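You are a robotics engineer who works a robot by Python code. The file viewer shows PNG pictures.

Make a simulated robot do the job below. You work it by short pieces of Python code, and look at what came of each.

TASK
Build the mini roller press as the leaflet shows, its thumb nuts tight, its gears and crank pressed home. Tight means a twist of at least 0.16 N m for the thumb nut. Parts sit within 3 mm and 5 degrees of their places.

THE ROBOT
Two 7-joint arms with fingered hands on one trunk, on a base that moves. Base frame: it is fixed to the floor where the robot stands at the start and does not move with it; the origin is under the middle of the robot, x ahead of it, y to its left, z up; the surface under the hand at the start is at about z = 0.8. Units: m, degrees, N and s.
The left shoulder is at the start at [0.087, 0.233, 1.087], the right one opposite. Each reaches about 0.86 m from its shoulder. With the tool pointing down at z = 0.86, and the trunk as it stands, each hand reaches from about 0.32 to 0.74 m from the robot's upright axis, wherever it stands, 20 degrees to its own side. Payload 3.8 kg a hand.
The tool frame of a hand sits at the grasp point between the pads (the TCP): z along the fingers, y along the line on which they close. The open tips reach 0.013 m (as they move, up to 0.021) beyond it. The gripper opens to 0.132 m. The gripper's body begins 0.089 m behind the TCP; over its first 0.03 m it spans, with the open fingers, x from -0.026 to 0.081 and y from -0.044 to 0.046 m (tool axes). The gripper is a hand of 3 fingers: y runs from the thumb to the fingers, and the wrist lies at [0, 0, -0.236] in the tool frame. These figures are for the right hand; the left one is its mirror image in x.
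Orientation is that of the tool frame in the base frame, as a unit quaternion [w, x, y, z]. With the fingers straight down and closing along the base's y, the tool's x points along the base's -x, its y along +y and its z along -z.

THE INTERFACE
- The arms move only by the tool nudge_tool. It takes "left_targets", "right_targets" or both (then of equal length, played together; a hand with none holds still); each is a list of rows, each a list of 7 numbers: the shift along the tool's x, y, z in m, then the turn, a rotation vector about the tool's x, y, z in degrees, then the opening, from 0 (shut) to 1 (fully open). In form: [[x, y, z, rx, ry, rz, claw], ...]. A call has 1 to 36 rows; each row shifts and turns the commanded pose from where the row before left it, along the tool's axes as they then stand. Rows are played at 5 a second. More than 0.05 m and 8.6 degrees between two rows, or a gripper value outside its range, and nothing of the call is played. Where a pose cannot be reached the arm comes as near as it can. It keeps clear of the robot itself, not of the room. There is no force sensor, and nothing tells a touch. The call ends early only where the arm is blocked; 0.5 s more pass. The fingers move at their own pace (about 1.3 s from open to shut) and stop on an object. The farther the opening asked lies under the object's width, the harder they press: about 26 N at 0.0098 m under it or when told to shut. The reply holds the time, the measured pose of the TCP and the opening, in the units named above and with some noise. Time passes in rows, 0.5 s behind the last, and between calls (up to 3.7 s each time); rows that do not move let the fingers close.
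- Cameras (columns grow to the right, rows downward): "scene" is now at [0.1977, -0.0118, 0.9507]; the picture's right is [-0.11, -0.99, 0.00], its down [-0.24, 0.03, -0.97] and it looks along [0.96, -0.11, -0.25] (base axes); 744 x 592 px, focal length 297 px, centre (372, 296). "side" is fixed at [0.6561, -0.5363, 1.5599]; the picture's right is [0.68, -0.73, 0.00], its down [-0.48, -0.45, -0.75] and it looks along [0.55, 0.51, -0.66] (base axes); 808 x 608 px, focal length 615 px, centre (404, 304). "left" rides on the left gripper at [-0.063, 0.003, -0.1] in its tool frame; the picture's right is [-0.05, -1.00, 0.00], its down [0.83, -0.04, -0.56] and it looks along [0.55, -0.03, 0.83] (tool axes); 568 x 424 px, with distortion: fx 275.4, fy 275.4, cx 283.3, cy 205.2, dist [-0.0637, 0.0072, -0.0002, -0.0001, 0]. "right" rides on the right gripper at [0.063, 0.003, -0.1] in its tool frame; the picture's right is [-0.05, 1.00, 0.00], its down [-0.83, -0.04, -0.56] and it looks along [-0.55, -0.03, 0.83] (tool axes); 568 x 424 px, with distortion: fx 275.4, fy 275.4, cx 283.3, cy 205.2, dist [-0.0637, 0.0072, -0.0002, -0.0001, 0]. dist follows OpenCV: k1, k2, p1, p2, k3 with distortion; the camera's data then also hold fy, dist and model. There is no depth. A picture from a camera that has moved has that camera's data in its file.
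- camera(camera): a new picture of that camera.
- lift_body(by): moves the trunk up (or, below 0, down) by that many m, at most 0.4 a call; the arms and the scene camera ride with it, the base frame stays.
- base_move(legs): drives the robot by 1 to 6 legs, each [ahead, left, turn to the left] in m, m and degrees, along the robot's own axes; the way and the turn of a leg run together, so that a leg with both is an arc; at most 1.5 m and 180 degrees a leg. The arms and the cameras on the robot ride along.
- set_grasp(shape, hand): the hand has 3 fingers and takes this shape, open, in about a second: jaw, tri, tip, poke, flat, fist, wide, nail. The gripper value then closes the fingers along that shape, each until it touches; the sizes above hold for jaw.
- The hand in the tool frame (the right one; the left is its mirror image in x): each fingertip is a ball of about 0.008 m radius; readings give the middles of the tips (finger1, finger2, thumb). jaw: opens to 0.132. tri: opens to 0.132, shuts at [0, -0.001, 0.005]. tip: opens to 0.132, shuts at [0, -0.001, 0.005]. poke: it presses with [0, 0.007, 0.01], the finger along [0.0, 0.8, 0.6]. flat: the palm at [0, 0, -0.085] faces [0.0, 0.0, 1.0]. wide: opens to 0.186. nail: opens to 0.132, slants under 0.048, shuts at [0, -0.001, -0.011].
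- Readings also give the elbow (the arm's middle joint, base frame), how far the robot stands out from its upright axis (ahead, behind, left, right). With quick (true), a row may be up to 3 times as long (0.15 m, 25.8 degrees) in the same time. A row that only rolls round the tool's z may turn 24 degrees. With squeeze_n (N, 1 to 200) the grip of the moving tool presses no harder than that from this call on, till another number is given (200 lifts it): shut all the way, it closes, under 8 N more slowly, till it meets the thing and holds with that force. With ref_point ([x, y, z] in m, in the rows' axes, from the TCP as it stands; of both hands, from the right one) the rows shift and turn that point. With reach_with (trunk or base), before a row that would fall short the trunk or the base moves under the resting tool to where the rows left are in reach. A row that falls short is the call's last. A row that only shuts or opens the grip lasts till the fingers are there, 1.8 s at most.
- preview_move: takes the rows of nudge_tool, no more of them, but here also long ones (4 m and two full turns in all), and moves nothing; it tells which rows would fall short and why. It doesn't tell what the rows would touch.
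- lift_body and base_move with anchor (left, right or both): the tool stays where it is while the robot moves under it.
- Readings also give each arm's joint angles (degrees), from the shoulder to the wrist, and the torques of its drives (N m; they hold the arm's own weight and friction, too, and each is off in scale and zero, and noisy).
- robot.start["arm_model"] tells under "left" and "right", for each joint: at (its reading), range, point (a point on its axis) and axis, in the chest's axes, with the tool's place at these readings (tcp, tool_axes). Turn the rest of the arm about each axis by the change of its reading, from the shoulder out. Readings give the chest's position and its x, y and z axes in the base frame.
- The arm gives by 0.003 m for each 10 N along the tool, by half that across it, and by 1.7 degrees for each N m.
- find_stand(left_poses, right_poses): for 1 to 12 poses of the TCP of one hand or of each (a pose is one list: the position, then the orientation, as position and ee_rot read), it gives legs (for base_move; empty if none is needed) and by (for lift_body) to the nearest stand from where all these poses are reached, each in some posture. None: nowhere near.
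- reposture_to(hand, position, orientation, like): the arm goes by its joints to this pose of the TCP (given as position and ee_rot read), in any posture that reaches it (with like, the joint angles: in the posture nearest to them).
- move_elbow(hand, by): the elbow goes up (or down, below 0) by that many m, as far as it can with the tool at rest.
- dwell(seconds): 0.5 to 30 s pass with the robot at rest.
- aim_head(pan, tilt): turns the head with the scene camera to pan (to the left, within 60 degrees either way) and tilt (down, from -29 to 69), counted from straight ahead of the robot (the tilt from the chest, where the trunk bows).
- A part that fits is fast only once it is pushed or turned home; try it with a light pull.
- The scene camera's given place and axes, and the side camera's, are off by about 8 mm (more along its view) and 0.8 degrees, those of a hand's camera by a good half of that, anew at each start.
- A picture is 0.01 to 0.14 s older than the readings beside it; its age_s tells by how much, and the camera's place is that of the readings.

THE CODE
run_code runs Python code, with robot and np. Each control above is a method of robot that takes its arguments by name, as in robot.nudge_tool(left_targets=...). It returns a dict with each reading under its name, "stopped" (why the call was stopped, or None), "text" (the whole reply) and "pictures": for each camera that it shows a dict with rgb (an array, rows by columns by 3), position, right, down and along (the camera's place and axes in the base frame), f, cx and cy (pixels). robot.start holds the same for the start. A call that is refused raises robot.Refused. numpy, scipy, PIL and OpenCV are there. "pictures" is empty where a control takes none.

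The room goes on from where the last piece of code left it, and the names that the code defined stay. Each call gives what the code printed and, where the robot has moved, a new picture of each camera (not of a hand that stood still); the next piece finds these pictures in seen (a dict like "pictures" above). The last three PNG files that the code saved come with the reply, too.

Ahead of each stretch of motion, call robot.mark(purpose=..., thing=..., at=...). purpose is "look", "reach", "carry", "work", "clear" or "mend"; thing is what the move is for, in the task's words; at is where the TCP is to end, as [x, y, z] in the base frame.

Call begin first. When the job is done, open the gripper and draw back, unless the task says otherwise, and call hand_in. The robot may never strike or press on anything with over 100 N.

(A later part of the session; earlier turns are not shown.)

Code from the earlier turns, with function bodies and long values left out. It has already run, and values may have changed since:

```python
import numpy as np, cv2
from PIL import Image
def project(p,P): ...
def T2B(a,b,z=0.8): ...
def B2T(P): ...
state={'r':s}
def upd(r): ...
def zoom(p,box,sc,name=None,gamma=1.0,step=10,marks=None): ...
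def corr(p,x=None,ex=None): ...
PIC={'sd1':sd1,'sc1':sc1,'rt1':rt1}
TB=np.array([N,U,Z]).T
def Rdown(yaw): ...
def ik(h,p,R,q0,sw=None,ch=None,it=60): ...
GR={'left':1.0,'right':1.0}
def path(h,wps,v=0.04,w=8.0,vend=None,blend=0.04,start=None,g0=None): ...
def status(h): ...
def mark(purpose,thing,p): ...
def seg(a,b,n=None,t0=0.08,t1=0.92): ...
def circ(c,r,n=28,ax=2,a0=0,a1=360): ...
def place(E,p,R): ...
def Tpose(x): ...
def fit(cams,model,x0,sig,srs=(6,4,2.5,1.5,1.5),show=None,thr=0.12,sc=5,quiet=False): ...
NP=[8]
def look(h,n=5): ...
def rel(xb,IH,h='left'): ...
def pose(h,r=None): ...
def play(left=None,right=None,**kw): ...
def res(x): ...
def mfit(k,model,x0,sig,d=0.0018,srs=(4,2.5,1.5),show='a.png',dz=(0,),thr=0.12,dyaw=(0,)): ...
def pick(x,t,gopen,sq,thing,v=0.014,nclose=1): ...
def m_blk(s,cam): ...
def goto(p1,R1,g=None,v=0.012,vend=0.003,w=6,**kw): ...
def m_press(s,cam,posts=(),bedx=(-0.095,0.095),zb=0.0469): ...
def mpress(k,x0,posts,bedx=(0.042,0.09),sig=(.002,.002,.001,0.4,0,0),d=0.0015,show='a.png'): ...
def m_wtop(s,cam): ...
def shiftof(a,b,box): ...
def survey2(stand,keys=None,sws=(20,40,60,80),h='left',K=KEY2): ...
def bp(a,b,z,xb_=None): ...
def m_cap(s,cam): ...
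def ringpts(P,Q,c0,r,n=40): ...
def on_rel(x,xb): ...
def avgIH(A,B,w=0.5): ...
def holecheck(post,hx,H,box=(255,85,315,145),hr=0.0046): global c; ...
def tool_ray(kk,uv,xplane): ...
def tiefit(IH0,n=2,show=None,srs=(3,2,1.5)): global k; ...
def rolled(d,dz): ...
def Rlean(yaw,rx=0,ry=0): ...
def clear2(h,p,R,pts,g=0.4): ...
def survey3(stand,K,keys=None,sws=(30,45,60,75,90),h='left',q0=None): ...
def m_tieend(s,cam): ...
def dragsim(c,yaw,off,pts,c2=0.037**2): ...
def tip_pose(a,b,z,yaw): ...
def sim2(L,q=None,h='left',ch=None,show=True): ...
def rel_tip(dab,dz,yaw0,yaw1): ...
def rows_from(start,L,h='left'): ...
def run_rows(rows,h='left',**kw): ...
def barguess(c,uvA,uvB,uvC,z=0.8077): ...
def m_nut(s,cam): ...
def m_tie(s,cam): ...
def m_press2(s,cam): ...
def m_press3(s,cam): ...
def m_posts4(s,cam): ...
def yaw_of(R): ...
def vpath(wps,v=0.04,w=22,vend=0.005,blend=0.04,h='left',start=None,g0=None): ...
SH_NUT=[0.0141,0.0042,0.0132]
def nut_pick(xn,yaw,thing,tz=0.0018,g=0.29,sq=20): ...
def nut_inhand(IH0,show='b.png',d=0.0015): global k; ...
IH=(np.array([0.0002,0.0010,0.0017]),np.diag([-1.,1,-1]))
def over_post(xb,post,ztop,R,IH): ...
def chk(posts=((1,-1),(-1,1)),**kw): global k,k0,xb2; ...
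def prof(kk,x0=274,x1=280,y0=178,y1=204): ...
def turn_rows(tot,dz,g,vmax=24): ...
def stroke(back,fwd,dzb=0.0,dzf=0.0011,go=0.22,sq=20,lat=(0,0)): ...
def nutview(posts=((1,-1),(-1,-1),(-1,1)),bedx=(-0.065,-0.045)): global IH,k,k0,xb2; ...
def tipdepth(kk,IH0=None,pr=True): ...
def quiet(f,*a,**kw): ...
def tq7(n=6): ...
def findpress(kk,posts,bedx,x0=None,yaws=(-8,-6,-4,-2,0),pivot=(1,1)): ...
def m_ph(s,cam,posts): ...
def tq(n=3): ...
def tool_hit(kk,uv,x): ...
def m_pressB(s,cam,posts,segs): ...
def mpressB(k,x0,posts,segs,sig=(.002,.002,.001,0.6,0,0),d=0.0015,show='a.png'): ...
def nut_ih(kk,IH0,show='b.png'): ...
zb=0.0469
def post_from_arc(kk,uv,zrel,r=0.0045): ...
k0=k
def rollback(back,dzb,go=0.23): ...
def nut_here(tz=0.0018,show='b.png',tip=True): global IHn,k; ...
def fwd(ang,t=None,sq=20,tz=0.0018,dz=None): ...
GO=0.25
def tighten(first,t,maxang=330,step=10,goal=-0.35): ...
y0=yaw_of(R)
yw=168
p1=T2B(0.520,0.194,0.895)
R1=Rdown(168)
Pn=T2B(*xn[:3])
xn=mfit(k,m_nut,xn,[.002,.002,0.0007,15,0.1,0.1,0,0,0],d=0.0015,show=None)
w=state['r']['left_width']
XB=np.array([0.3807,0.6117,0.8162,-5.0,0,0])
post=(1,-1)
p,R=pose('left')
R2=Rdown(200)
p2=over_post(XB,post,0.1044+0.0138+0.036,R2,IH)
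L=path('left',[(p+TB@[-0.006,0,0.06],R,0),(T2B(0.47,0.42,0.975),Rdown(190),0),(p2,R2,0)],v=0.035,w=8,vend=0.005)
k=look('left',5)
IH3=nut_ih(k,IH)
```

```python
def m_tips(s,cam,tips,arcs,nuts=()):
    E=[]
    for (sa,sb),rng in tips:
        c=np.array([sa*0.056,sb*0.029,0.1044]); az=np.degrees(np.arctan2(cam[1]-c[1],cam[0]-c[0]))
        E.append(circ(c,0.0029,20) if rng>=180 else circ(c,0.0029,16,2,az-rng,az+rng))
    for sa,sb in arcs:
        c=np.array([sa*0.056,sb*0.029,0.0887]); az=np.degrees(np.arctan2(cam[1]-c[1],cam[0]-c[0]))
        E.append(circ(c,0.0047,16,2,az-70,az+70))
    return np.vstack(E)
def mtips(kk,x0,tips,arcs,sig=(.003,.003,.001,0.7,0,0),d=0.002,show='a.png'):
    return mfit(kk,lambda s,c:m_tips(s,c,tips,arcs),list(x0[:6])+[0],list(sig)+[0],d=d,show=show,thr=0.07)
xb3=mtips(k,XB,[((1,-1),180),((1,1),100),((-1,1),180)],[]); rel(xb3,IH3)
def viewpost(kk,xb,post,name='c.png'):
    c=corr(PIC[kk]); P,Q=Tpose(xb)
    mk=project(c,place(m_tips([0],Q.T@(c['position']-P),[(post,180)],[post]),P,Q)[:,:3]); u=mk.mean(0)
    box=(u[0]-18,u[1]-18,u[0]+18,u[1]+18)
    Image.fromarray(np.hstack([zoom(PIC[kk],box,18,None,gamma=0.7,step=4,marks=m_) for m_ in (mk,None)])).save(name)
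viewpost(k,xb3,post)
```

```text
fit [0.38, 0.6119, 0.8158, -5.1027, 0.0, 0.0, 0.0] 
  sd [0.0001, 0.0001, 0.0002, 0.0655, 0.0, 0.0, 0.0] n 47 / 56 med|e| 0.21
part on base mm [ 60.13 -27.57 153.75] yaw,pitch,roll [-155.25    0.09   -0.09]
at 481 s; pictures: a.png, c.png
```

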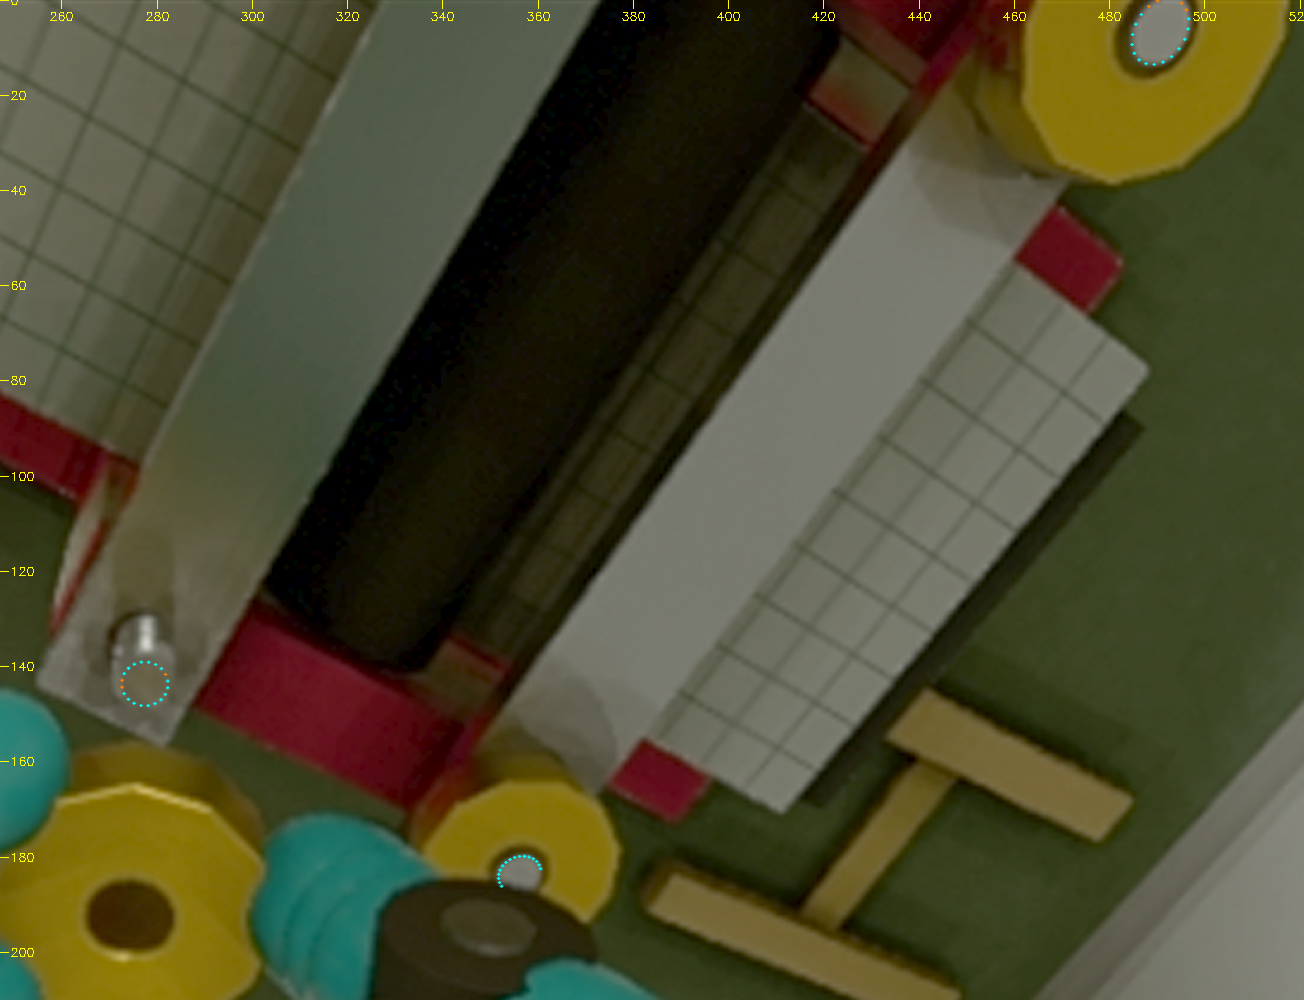

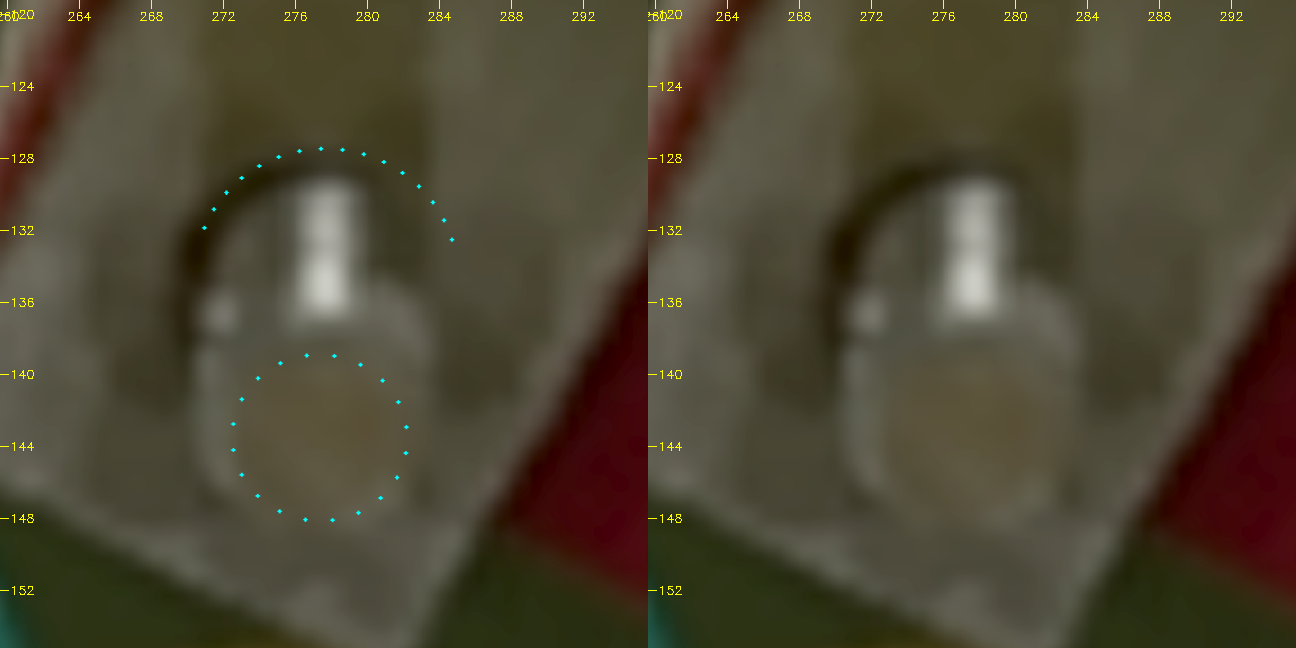

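```python
p,R=pose('left'); p1=over_post(xb3,post,0.1225,R,IH3)
mark('carry','thumb nut',p1)
play(left=path('left',[(p1+[0,0,0.016],R,0),(p1,R,0)],v=0.009,vend=0.003,blend=0.005))
k=look('left',5)
xb5=mtips(k,xb3,[((-1,1),180),((1,1),100)],[(1,-1)],sig=(.002,.002,.001,0.2,0,0),d=0.001); rel(xb5,IH3); rel(xb3,IH3)
viewpost(k,xb5,post)
```

```text
["left joints allow a turn about the tool's z of: [310.0, -30.0]"]
left t=482.1 TCP [0.4317 0.5777 0.9397] yaw -160.5 tilt 0.1 w 0.0197 q [62.1, 113.8, -79.5, 94.4, -69.2, 65.9, 137.6] sw 32 {'leaf': (0.141, 'upper'), 'back': (0.11, 'fore'), 'far': (0.095, 'elbow')}
   tips [[-0.0115, 0.0159, 0.0047], [0.0123, 0.0168, 0.0052], [-0.0005, -0.017, 0.0033]] tq [4.79, 8.99, 6.09, -2.54, -0.01, -0.12, 0.03]
   err mm [ 0.1 -1.5 -0.2] deg [-0.05  0.02  0.13]
fit [0.3814, 0.611, 0.8186, -4.689, 0.0, 0.0, 0.0] 
  sd [0.0001, 0.0001, 0.0001, 0.0636, 0.0, 0.0, 0.0] n 36 / 52 med|e| 0.19
part on base mm [ 56.04 -29.3  120.12] yaw,pitch,roll [-155.59    0.14   -0.14]
part on base mm [ 57.71 -29.62 122.92] yaw,pitch,roll [-155.17    0.14   -0.14]
at 482 s; pictures: scene, left, side, a.png, c.png
```

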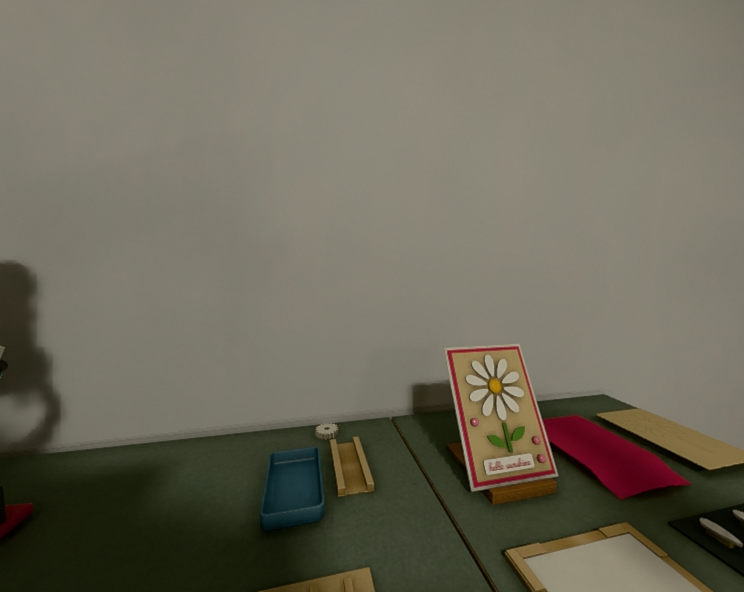

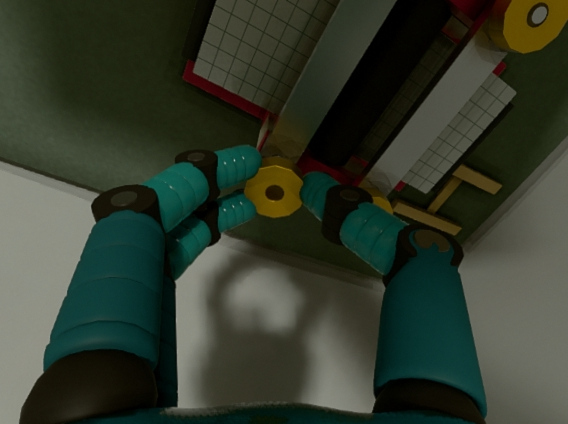

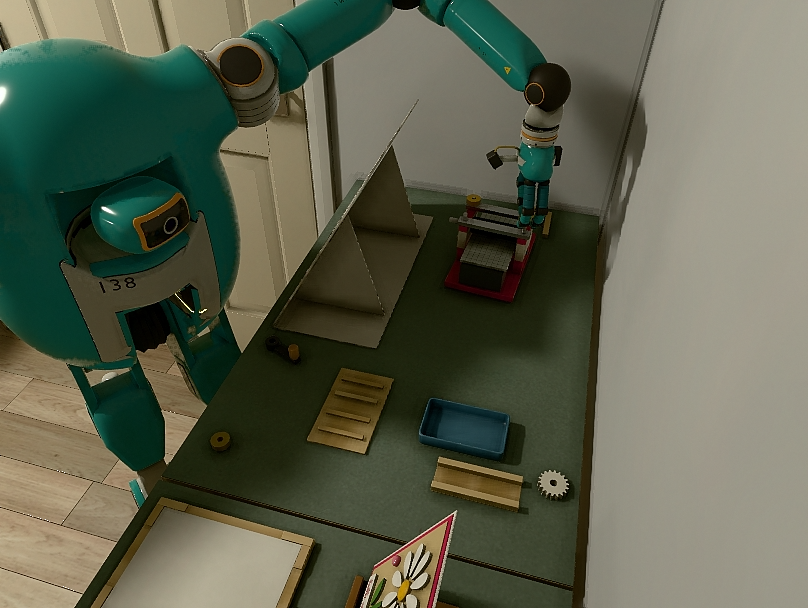

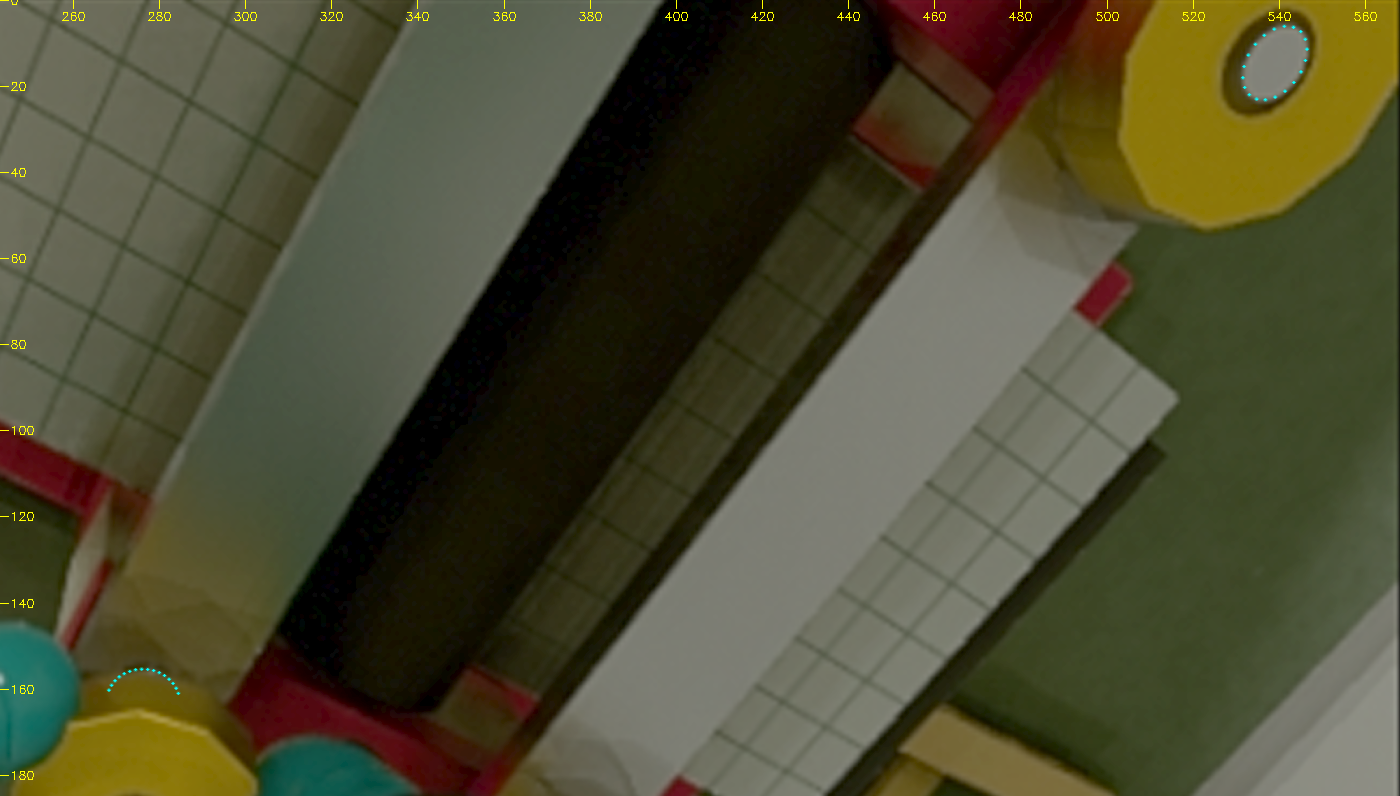

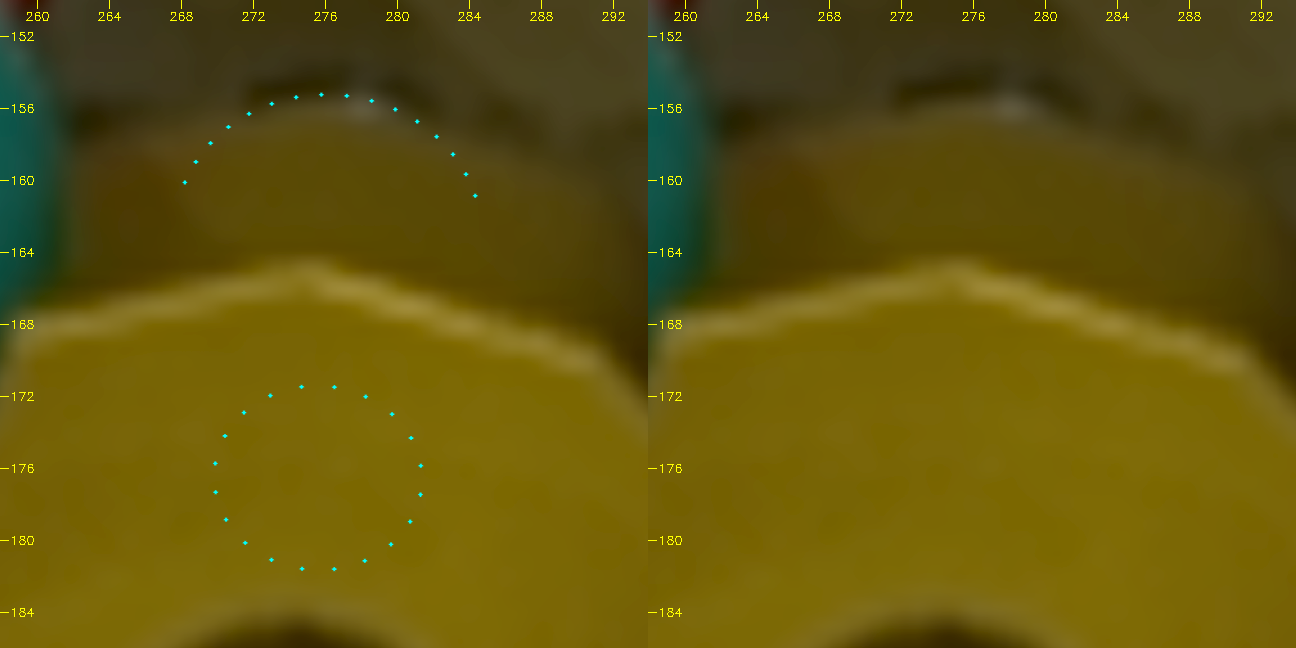

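```python
def m_off(s,cam,tips,segs):
    E=[m_tips([0],cam,tips,[])] if tips else []
    for (A,B,n),o in zip(segs,s): E.append(seg(np.array(A)+o*np.array(n),np.array(B)+o*np.array(n),16,0.02,0.98))
    return np.vstack(E)
def transfer(kA,xbA,kB,tips,segs,sig=(.002,.002,.0012,0.25,0.15,0.15)):
    f=lambda s,c:m_off(s,c,tips,segs)
    xa=fit([corr(PIC[kA])],f,list(xbA[:6])+[0]*len(segs),[0]*6+[0.002]*len(segs),srs=(4,2.5,1.5,1.5),show='b.png',quiet=True); print('offsets',(xa[6:]*1000).round(1))
    return mfit(kB,f,xa,list(sig)+[0]*len(segs),d=0.001,show='a.png')
zt=0.0887
SG=[((-0.02,-0.095,zb),(0.038,-0.095,zb),(0,1,0)),((0.0439,-0.09,zb),(0.0439,-0.045,zb),(1,0,0)),((-0.04,0.095,zb),(0.04,0.095,zb),(0,1,0)),
    ((-0.02,-0.039,zt),(0.03,-0.039,zt),(0,1,0)),((-0.02,-0.019,zt),(0.045,-0.019,zt),(0,1,0)),((-0.035,0.039,zt),(0.035,0.039,zt),(0,1,0)),((-0.035,0.019,zt),(0.035,0.019,zt),(0,1,0)),((0.06625,-0.105,0),(0.06625,-0.05,0),(1,0,0))]
kA='lt%d'%(NP[0]-1)
xb5=transfer(kA,xb3,k,[((-1,1),180)],SG); t,e=rel(xb5,IH3); viewpost(k,xb5,post)
```

```text
offsets [ 0.   1.1 -0.1 -1.3 -0.4  0.6  0.5 -0.5]
fit [0.3806, 0.6119, 0.8171, -4.9702, 0.0079, 0.0348, 0.0, 0.0011, -0.0001, -0.0013, -0.0004, 0.0006, 0.0005, -0.0005] 
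  sd [0.0001, 0.0001, 0.0001, 0.0641, 0.0897, 0.0475, 0.0, 0.0, 0.0, 0.0, 0.0, 0.0, 0.0, 0.0] n 141 / 148 med|e| 0.20
part on base mm [ 57.   -29.79 121.7 ] yaw,pitch,roll [-155.3     0.14   -0.11]
at 482 s; pictures: b.png, a.png, c.png
```

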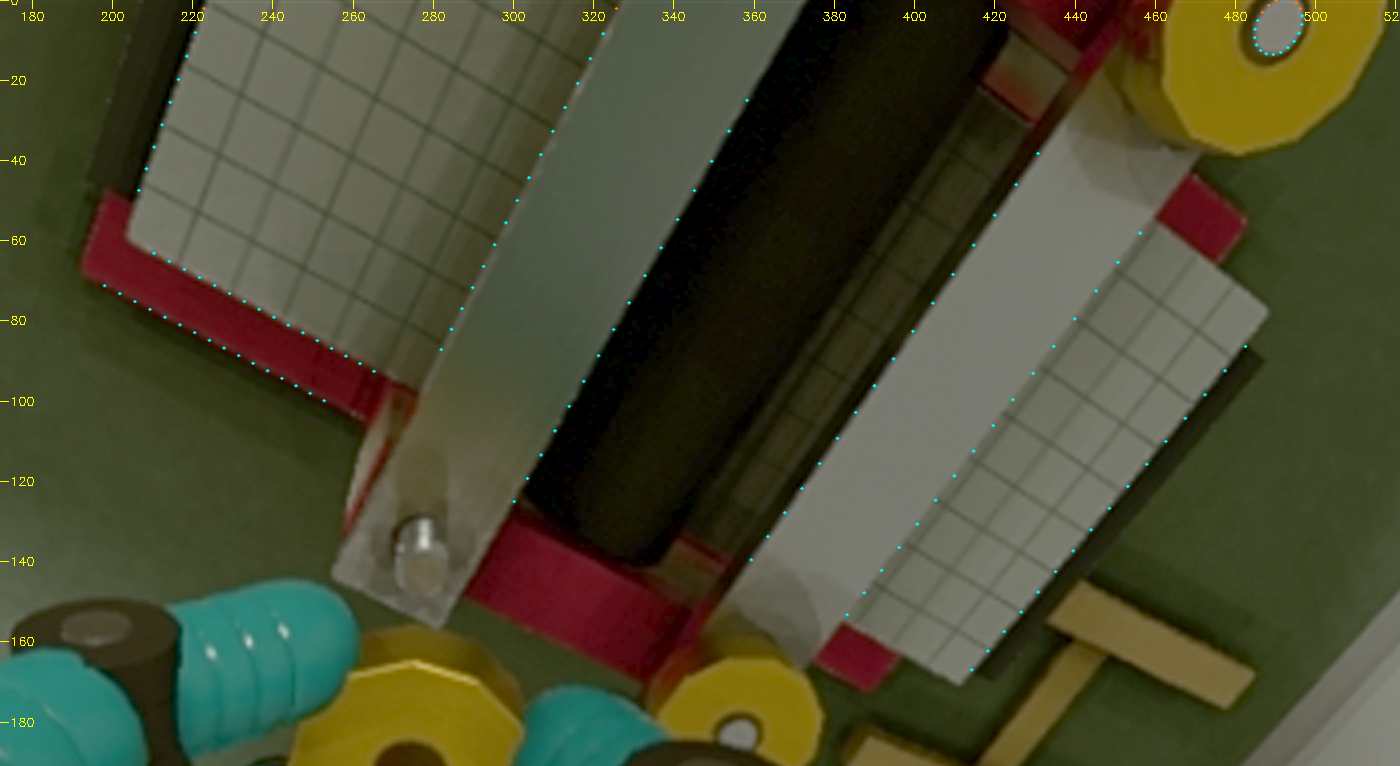

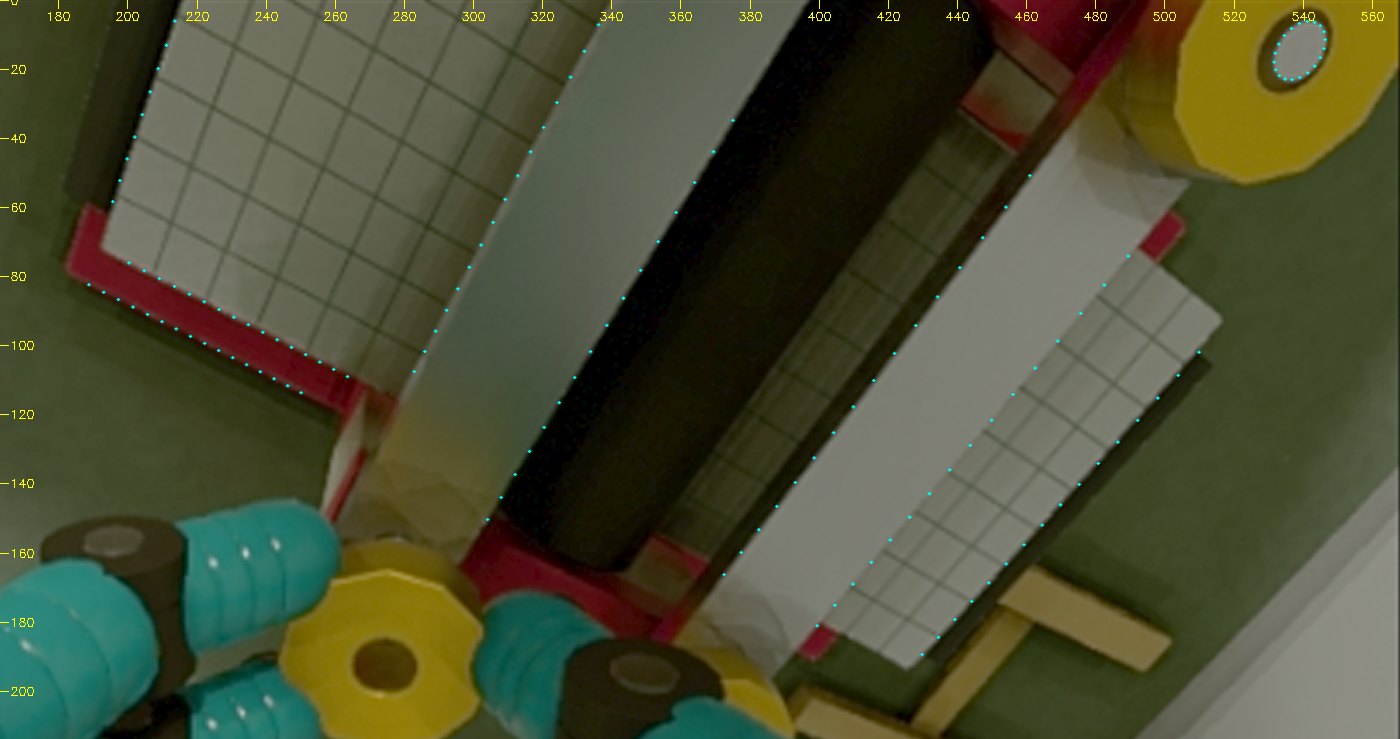

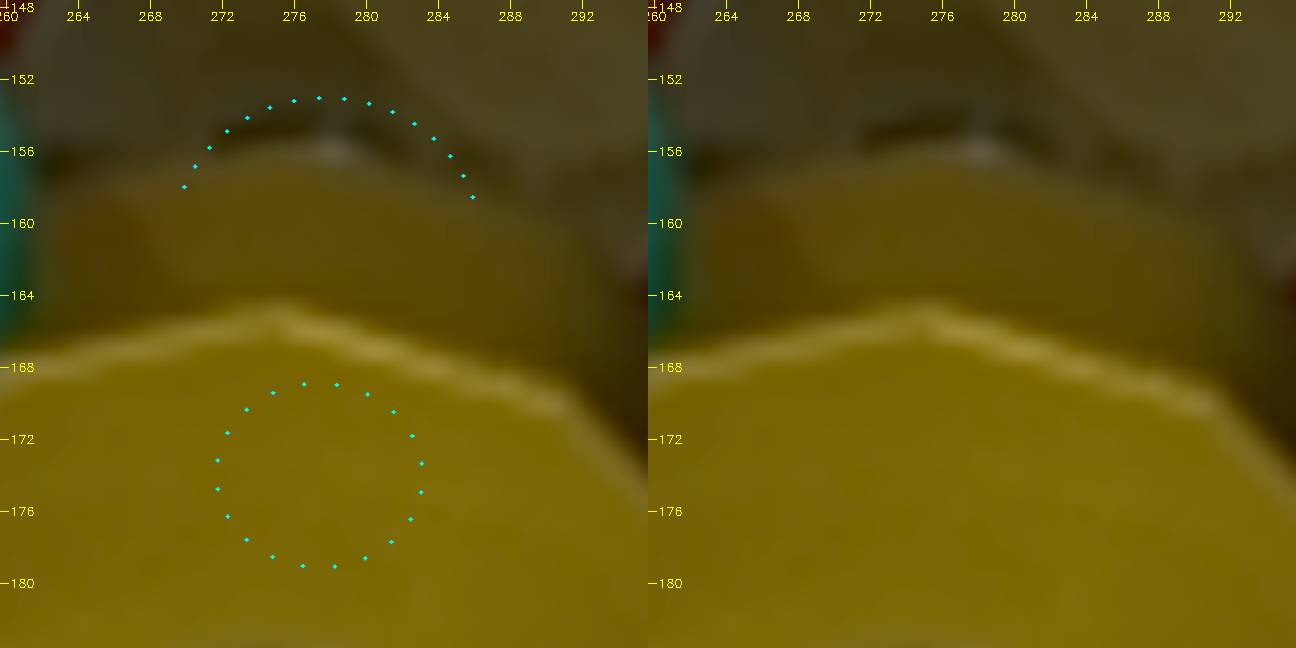

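```python
def trim(t,target,dz,gain=1.0):
    p,R=pose('left'); Q=Tpose(xb5)[1]; d=Q@np.array([gain*(target[0]-t[0]),gain*(target[1]-t[1]),dz]); return list(R.T@d)
run_rows([trim(t,(0.056,-0.029),-0.0012,0.9)+[0,0,0,0]])
k=look('left',5)
xb5=mfit(k,lambda s,c:m_off(s,c,[((-1,1),180)],SG),xb5,[.002,.002,.0012,0.25,0.1,0.1]+[0]*len(SG),d=0.001,show=None); t,e=rel(xb5,IH3)
```

```text
stopped None
left t=482.6 TCP [0.4304 0.5797 0.9384] yaw -160.5 tilt 0.1 w 0.0197 q [61.9, 113.9, -79.6, 94.6, -69.2, 65.5, 137.7] sw 32 {'leaf': (0.142, 'upper'), 'back': (0.111, 'fore'), 'far': (0.095, 'elbow')}
   tips [[-0.0115, 0.0159, 0.0047], [0.0123, 0.0168, 0.0052], [-0.0005, -0.017, 0.0033]] tq [4.74, 8.73, 6.18, -2.7, 0.0, -0.11, 0.0]
fit [0.3814, 0.6127, 0.8167, -5.1012, 0.0548, -0.0158, 0.0, 0.0011, -0.0001, -0.0013, -0.0004, 0.0006, 0.0005, -0.0005] 
  sd [0.0001, 0.0001, 0.0001, 0.058, 0.0748, 0.044, 0.0, 0.0, 0.0, 0.0, 0.0, 0.0, 0.0, 0.0] n 141 / 148 med|e| 0.20
part on base mm [ 55.82 -29.72 120.57] yaw,pitch,roll [-155.34    0.19   -0.08]
at 483 s; pictures: scene, side
```

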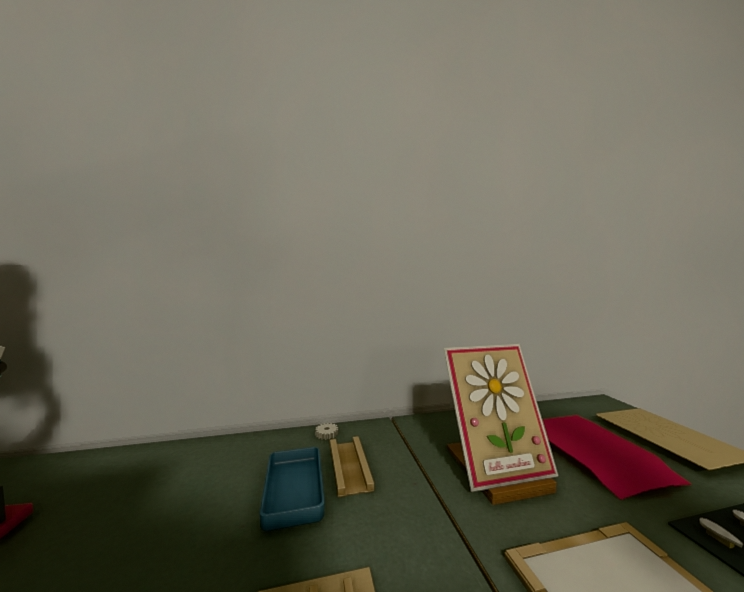

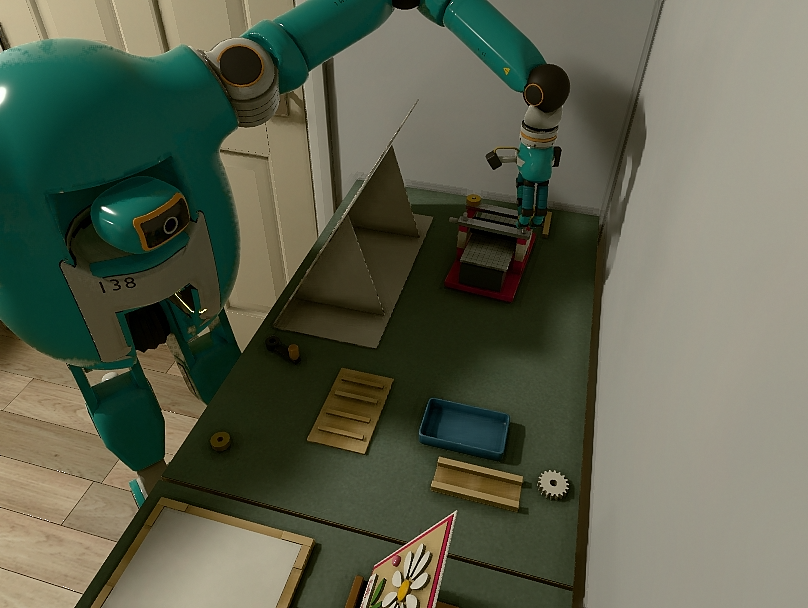

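```python
run_rows([trim(t,(0.056,-0.029),-0.0008,0.9)+[0,0,0,0],[0,0,0.001,0,0,0,0],[0,0,0.001,0,0,0,0],[0,0,0.0012,0,0,0,0],[0,0,0.0015,0,0,0,0]])
def refit(tips=[((-1,1),180)]):
    global k,k0,xb5,t
    k0=k; k=look('left',5)
    xb5=quiet(mfit,k,lambda s,c:m_off(s,c,tips,SG),xb5,[.002,.002,.0012,0.25,0.1,0.1]+[0]*len(SG),d=0.001,show=None); t,e=rel(xb5,IH3)
    sh=shiftof(PIC[k0],PIC[k],(255,170,297,212)); print('nut shift',sh)
    Image.fromarray(np.hstack([zoom(PIC[kk],(236,140,316,226),6,None,gamma=0.5,step=10) for kk in (k0,k)])).save('c.png'); return sh[1]
refit()
```

```text
stopped None
left t=484.0 TCP [0.4318 0.5787 0.9331] yaw -160.5 tilt 0.1 w 0.0201 q [61.5, 113.5, -79.9, 94.4, -69.3, 64.7, 137.5] sw 32 {'leaf': (0.141, 'upper'), 'back': (0.11, 'hand'), 'far': (0.095, 'elbow')}
   tips [[-0.0115, 0.0159, 0.0047], [0.0122, 0.0174, 0.0046], [-0.0008, -0.0181, 0.0035]] tq [4.65, 8.93, 5.99, -2.91, -0.05, -0.06, 0.01]
part on base mm [ 56.32 -29.   114.99] yaw,pitch,roll [-155.32    0.23   -0.15]
nut shift (0.992, array([ 1.119, -0.001]))
at 484 s; pictures: scene, left, side, c.png
```

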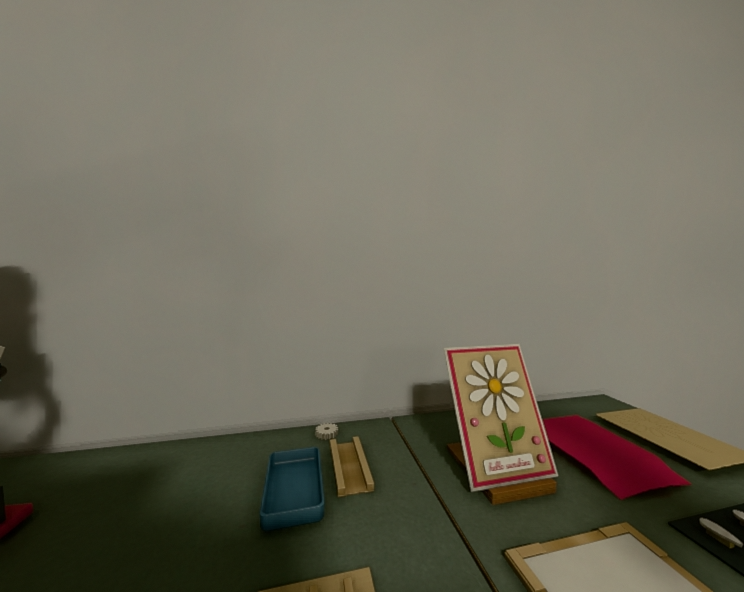

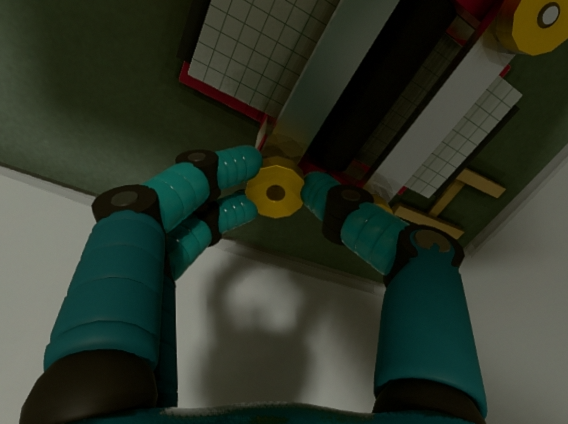

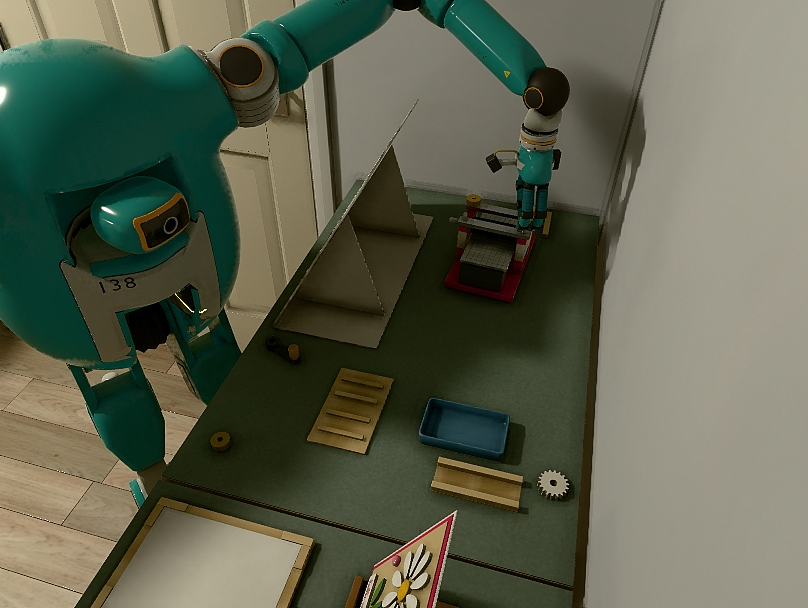

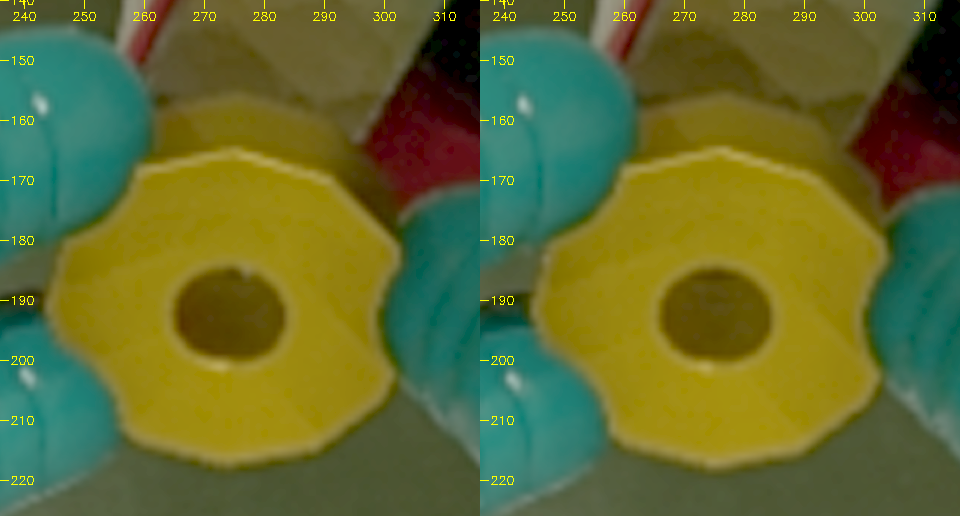

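```python
run_rows([[0,0,d,0,0,0,0] for d in (0.0015,0.0022,0.002,0.0015)])
sh=refit()
if t[2]<0.1105:
    mark('work','thumb nut',pose('left')[0])
    run_rows(turn_rows(300,0.0009,0),ref_point=[0.001,0.0012,0.0]); turned=300
    nut_here(show=None)
    rollback(325,-0.0015,GO); t,h=nut_here()
```

```text
stopped None
left t=485.3 TCP [0.431  0.5795 0.9265] yaw -160.5 tilt 0.1 w 0.0189 q [60.9, 113.0, -80.3, 94.3, -69.3, 63.7, 137.6] sw 33 {'leaf': (0.139, 'upper'), 'back': (0.111, 'fore'), 'far': (0.096, 'elbow')}
   tips [[-0.0115, 0.0159, 0.0047], [0.0122, 0.0174, 0.0046], [0.0004, -0.0172, 0.0042]] tq [4.92, 10.03, 5.59, -2.8, -0.17, 0.26, 0.01]
part on base mm [ 56.31 -29.32 108.78] yaw,pitch,roll [-155.27    0.18   -0.13]
nut shift (0.995, array([-0.18, -0.35]))
stopped None
left t=488.6 TCP [0.4304 0.577  0.9248] yaw -100.4 tilt 0.1 w 0.0194 q [52.0, 113.0, -71.8, 94.4, -68.5, 63.0, -162.4] sw 34 {'leaf': (0.139, 'upper'), 'back': (0.097, 'fing'), 'far': (0.098, 'elbow')}
   tips [[-0.0123, 0.0155, 0.0044], [0.0122, 0.0174, 0.0046], [0.0002, -0.0169, 0.0035]] tq [3.94, 11.88, 5.18, -3.47, -0.47, 0.03, -0.01]
t=488.6 nut in tool [0.5 1.3 0.6] nutyaw 7.7 tip -1.62 q [52.0, 113.0, -71.8, 94.4, -68.5, 63.0, -162.4] tq [3.94, 11.88, 5.18, -3.47, -0.47, 0.03, -0.01] tips y [0.0155, 0.0174, -0.0169] yaw -100
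t=493.0 nut in tool [0.  1.5 2. ] nutyaw 7.7 tip -1.66 q [37.9, 113.4, -58.5, 93.9, -66.9, 62.4, 162.5] tq [4.55, 11.96, 5.95, -3.21, 0.07, -0.02, 0.0] tips y [0.0244, 0.0235, -0.0245] yaw -135
at 493 s; pictures: scene, left, side, c.png, b.png
```

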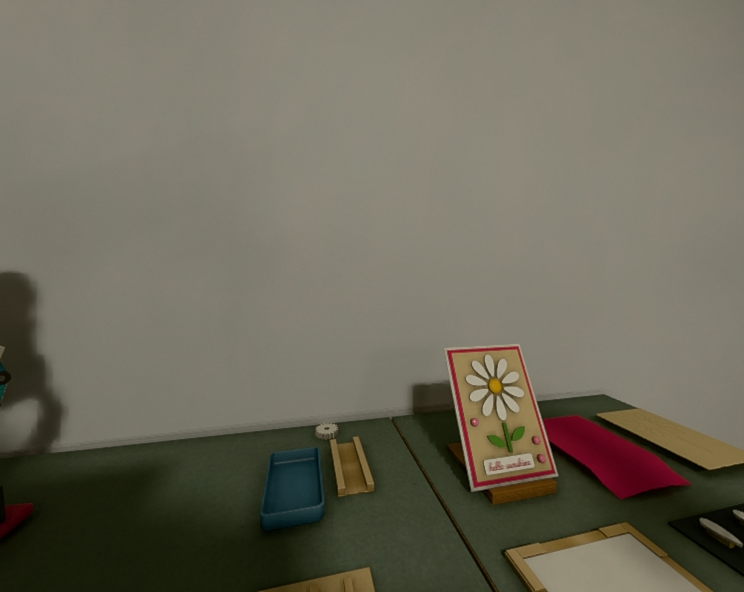

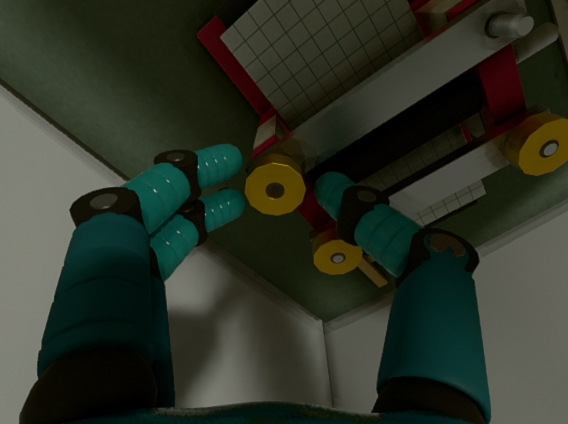

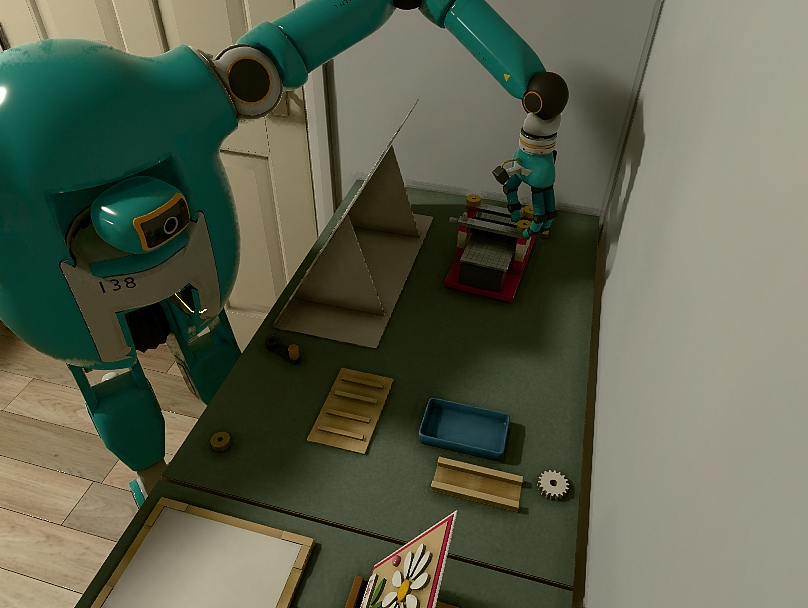

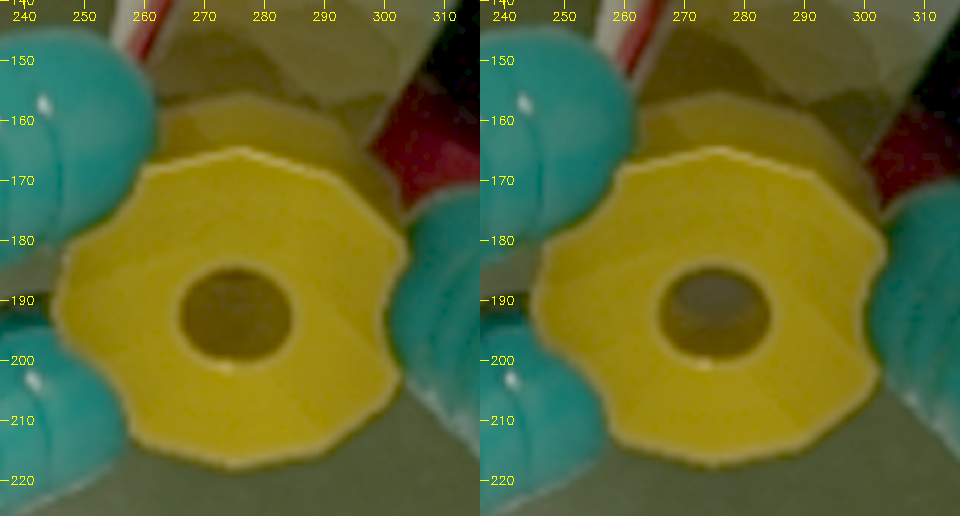

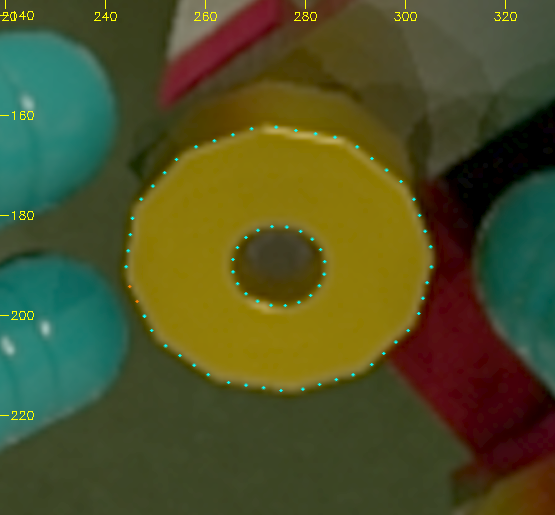

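```python
def okstate():
    r=state['r']; f=r['left_fingertips']; return abs(r['left_joint torques'][6])<0.14 and abs(f[0][1]-f[1][1])<0.006
for i in range(3):
    fwd(325,t); turned+=325; t,h=nut_here(show=None)
    if not okstate(): print('STOP'); break
    rollback(325 if i<2 else 1440+110-turned,-0.0003,GO); t,h=nut_here()
print(turned)
```

```text
t=497.7 nut in tool [-0.1  0.5  1. ] nutyaw 18.0 tip -1.81 q [35.1, 113.2, -55.7, 93.6, -66.7, 62.4, -162.6] tq [5.52, 13.05, 6.56, -3.19, -0.01, -0.04, 0.04] tips y [0.0162, 0.0146, -0.0188] yaw -100
t=502.8 nut in tool [0.  0.9 1.8] nutyaw 18.2 tip -1.41 q [23.3, 113.6, -44.8, 92.8, -65.0, 61.9, 161.4] tq [4.56, 13.0, 5.6, -2.9, -0.02, -0.13, 0.02] tips y [0.0243, 0.024, -0.0252] yaw -135
t=507.7 nut in tool [-0.3  1.   1. ] nutyaw 29.5 tip -0.84 q [25.1, 113.4, -46.5, 93.0, -65.4, 61.9, -163.1] tq [7.16, 14.05, 8.16, -3.53, 0.23, -0.5, 0.02] tips y [0.0171, 0.0151, -0.018] yaw -100
t=512.7 nut in tool [0.3 0.2 1.3] nutyaw 29.2 tip -0.72 q [14.0, 113.8, -36.2, 92.2, -63.9, 61.2, 161.1] tq [4.54, 13.27, 5.61, -3.28, 0.0, -0.13, 0.01] tips y [0.023, 0.0238, -0.0251] yaw -135
t=517.1 nut in tool [1.1 0.9 1.3] nutyaw 1.1 tip 0.23 q [19.7, 113.8, -41.9, 93.0, -64.3, 60.7, -164.0] tq [4.21, 14.65, 4.54, -3.7, -0.41, 0.28, 0.0] tips y [0.0149, 0.0166, -0.0178] yaw -101
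t=521.3 nut in tool [0.9 0.9 1.4] nutyaw 1.4 tip 0.37 q [10.9, 113.4, -33.6, 92.1, -64.5, 60.9, 111.7] tq [4.55, 13.08, 5.8, -3.2, -0.06, 0.02, 0.03] tips y [0.0241, 0.0237, -0.025] yaw 175
1275
at 521 s; pictures: scene, left, side, b.png
```

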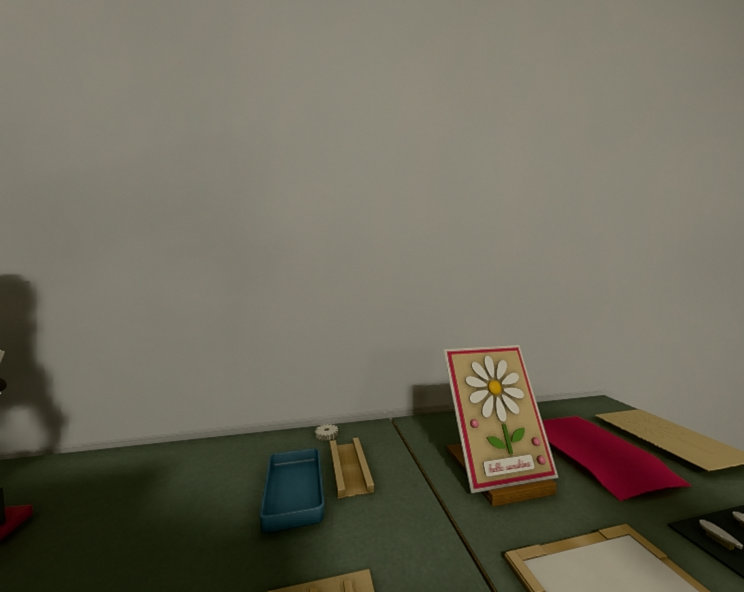

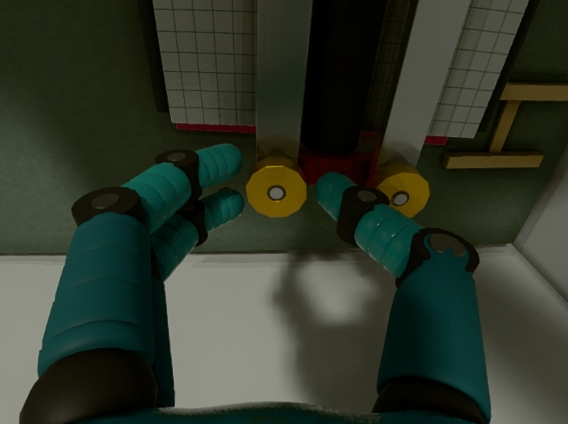

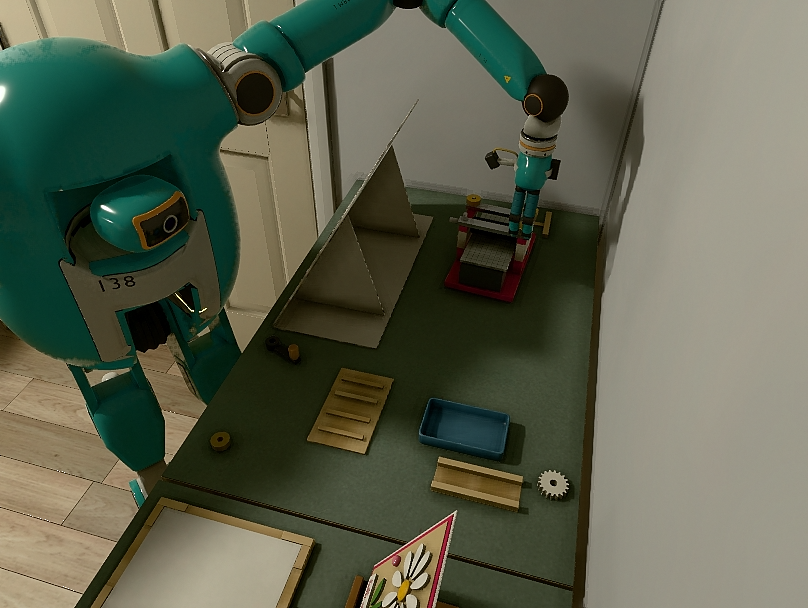

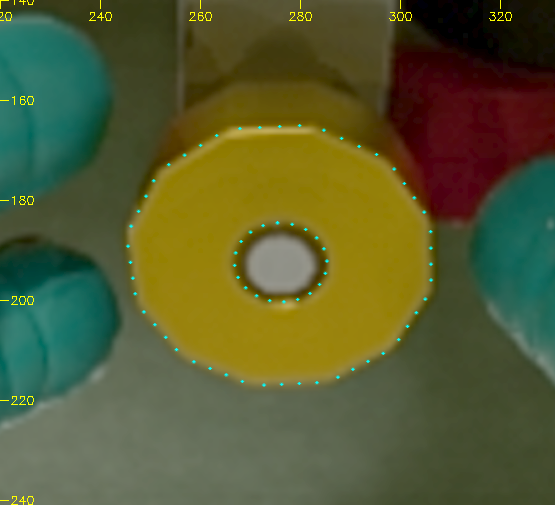

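```python
tot=tighten(132,t,maxang=270,goal=-0.34)
t,h=nut_here()
```

```text
[(132, -0.03), (142, -0.06), (152, -0.08), (162, -0.21), (165.5, -0.25), (169.0, -0.24), (172.5, -0.31), (176.0, -0.34)]
[[-0.0127, 0.015, 0.0043], [0.0131, 0.0156, 0.0047], [0.0001, -0.0184, 0.0036]]
t=527.7 nut in tool [3.1 0.9 3.4] nutyaw 10.8 tip 0.70 q [13.9, 112.4, -35.5, 91.6, -65.4, 61.9, -63.8] tq [5.13, 13.97, 5.76, -2.15, 0.17, 0.96, -0.34] tips y [0.015, 0.0156, -0.0184] yaw -1
at 528 s; pictures: scene, left, side, b.png
```

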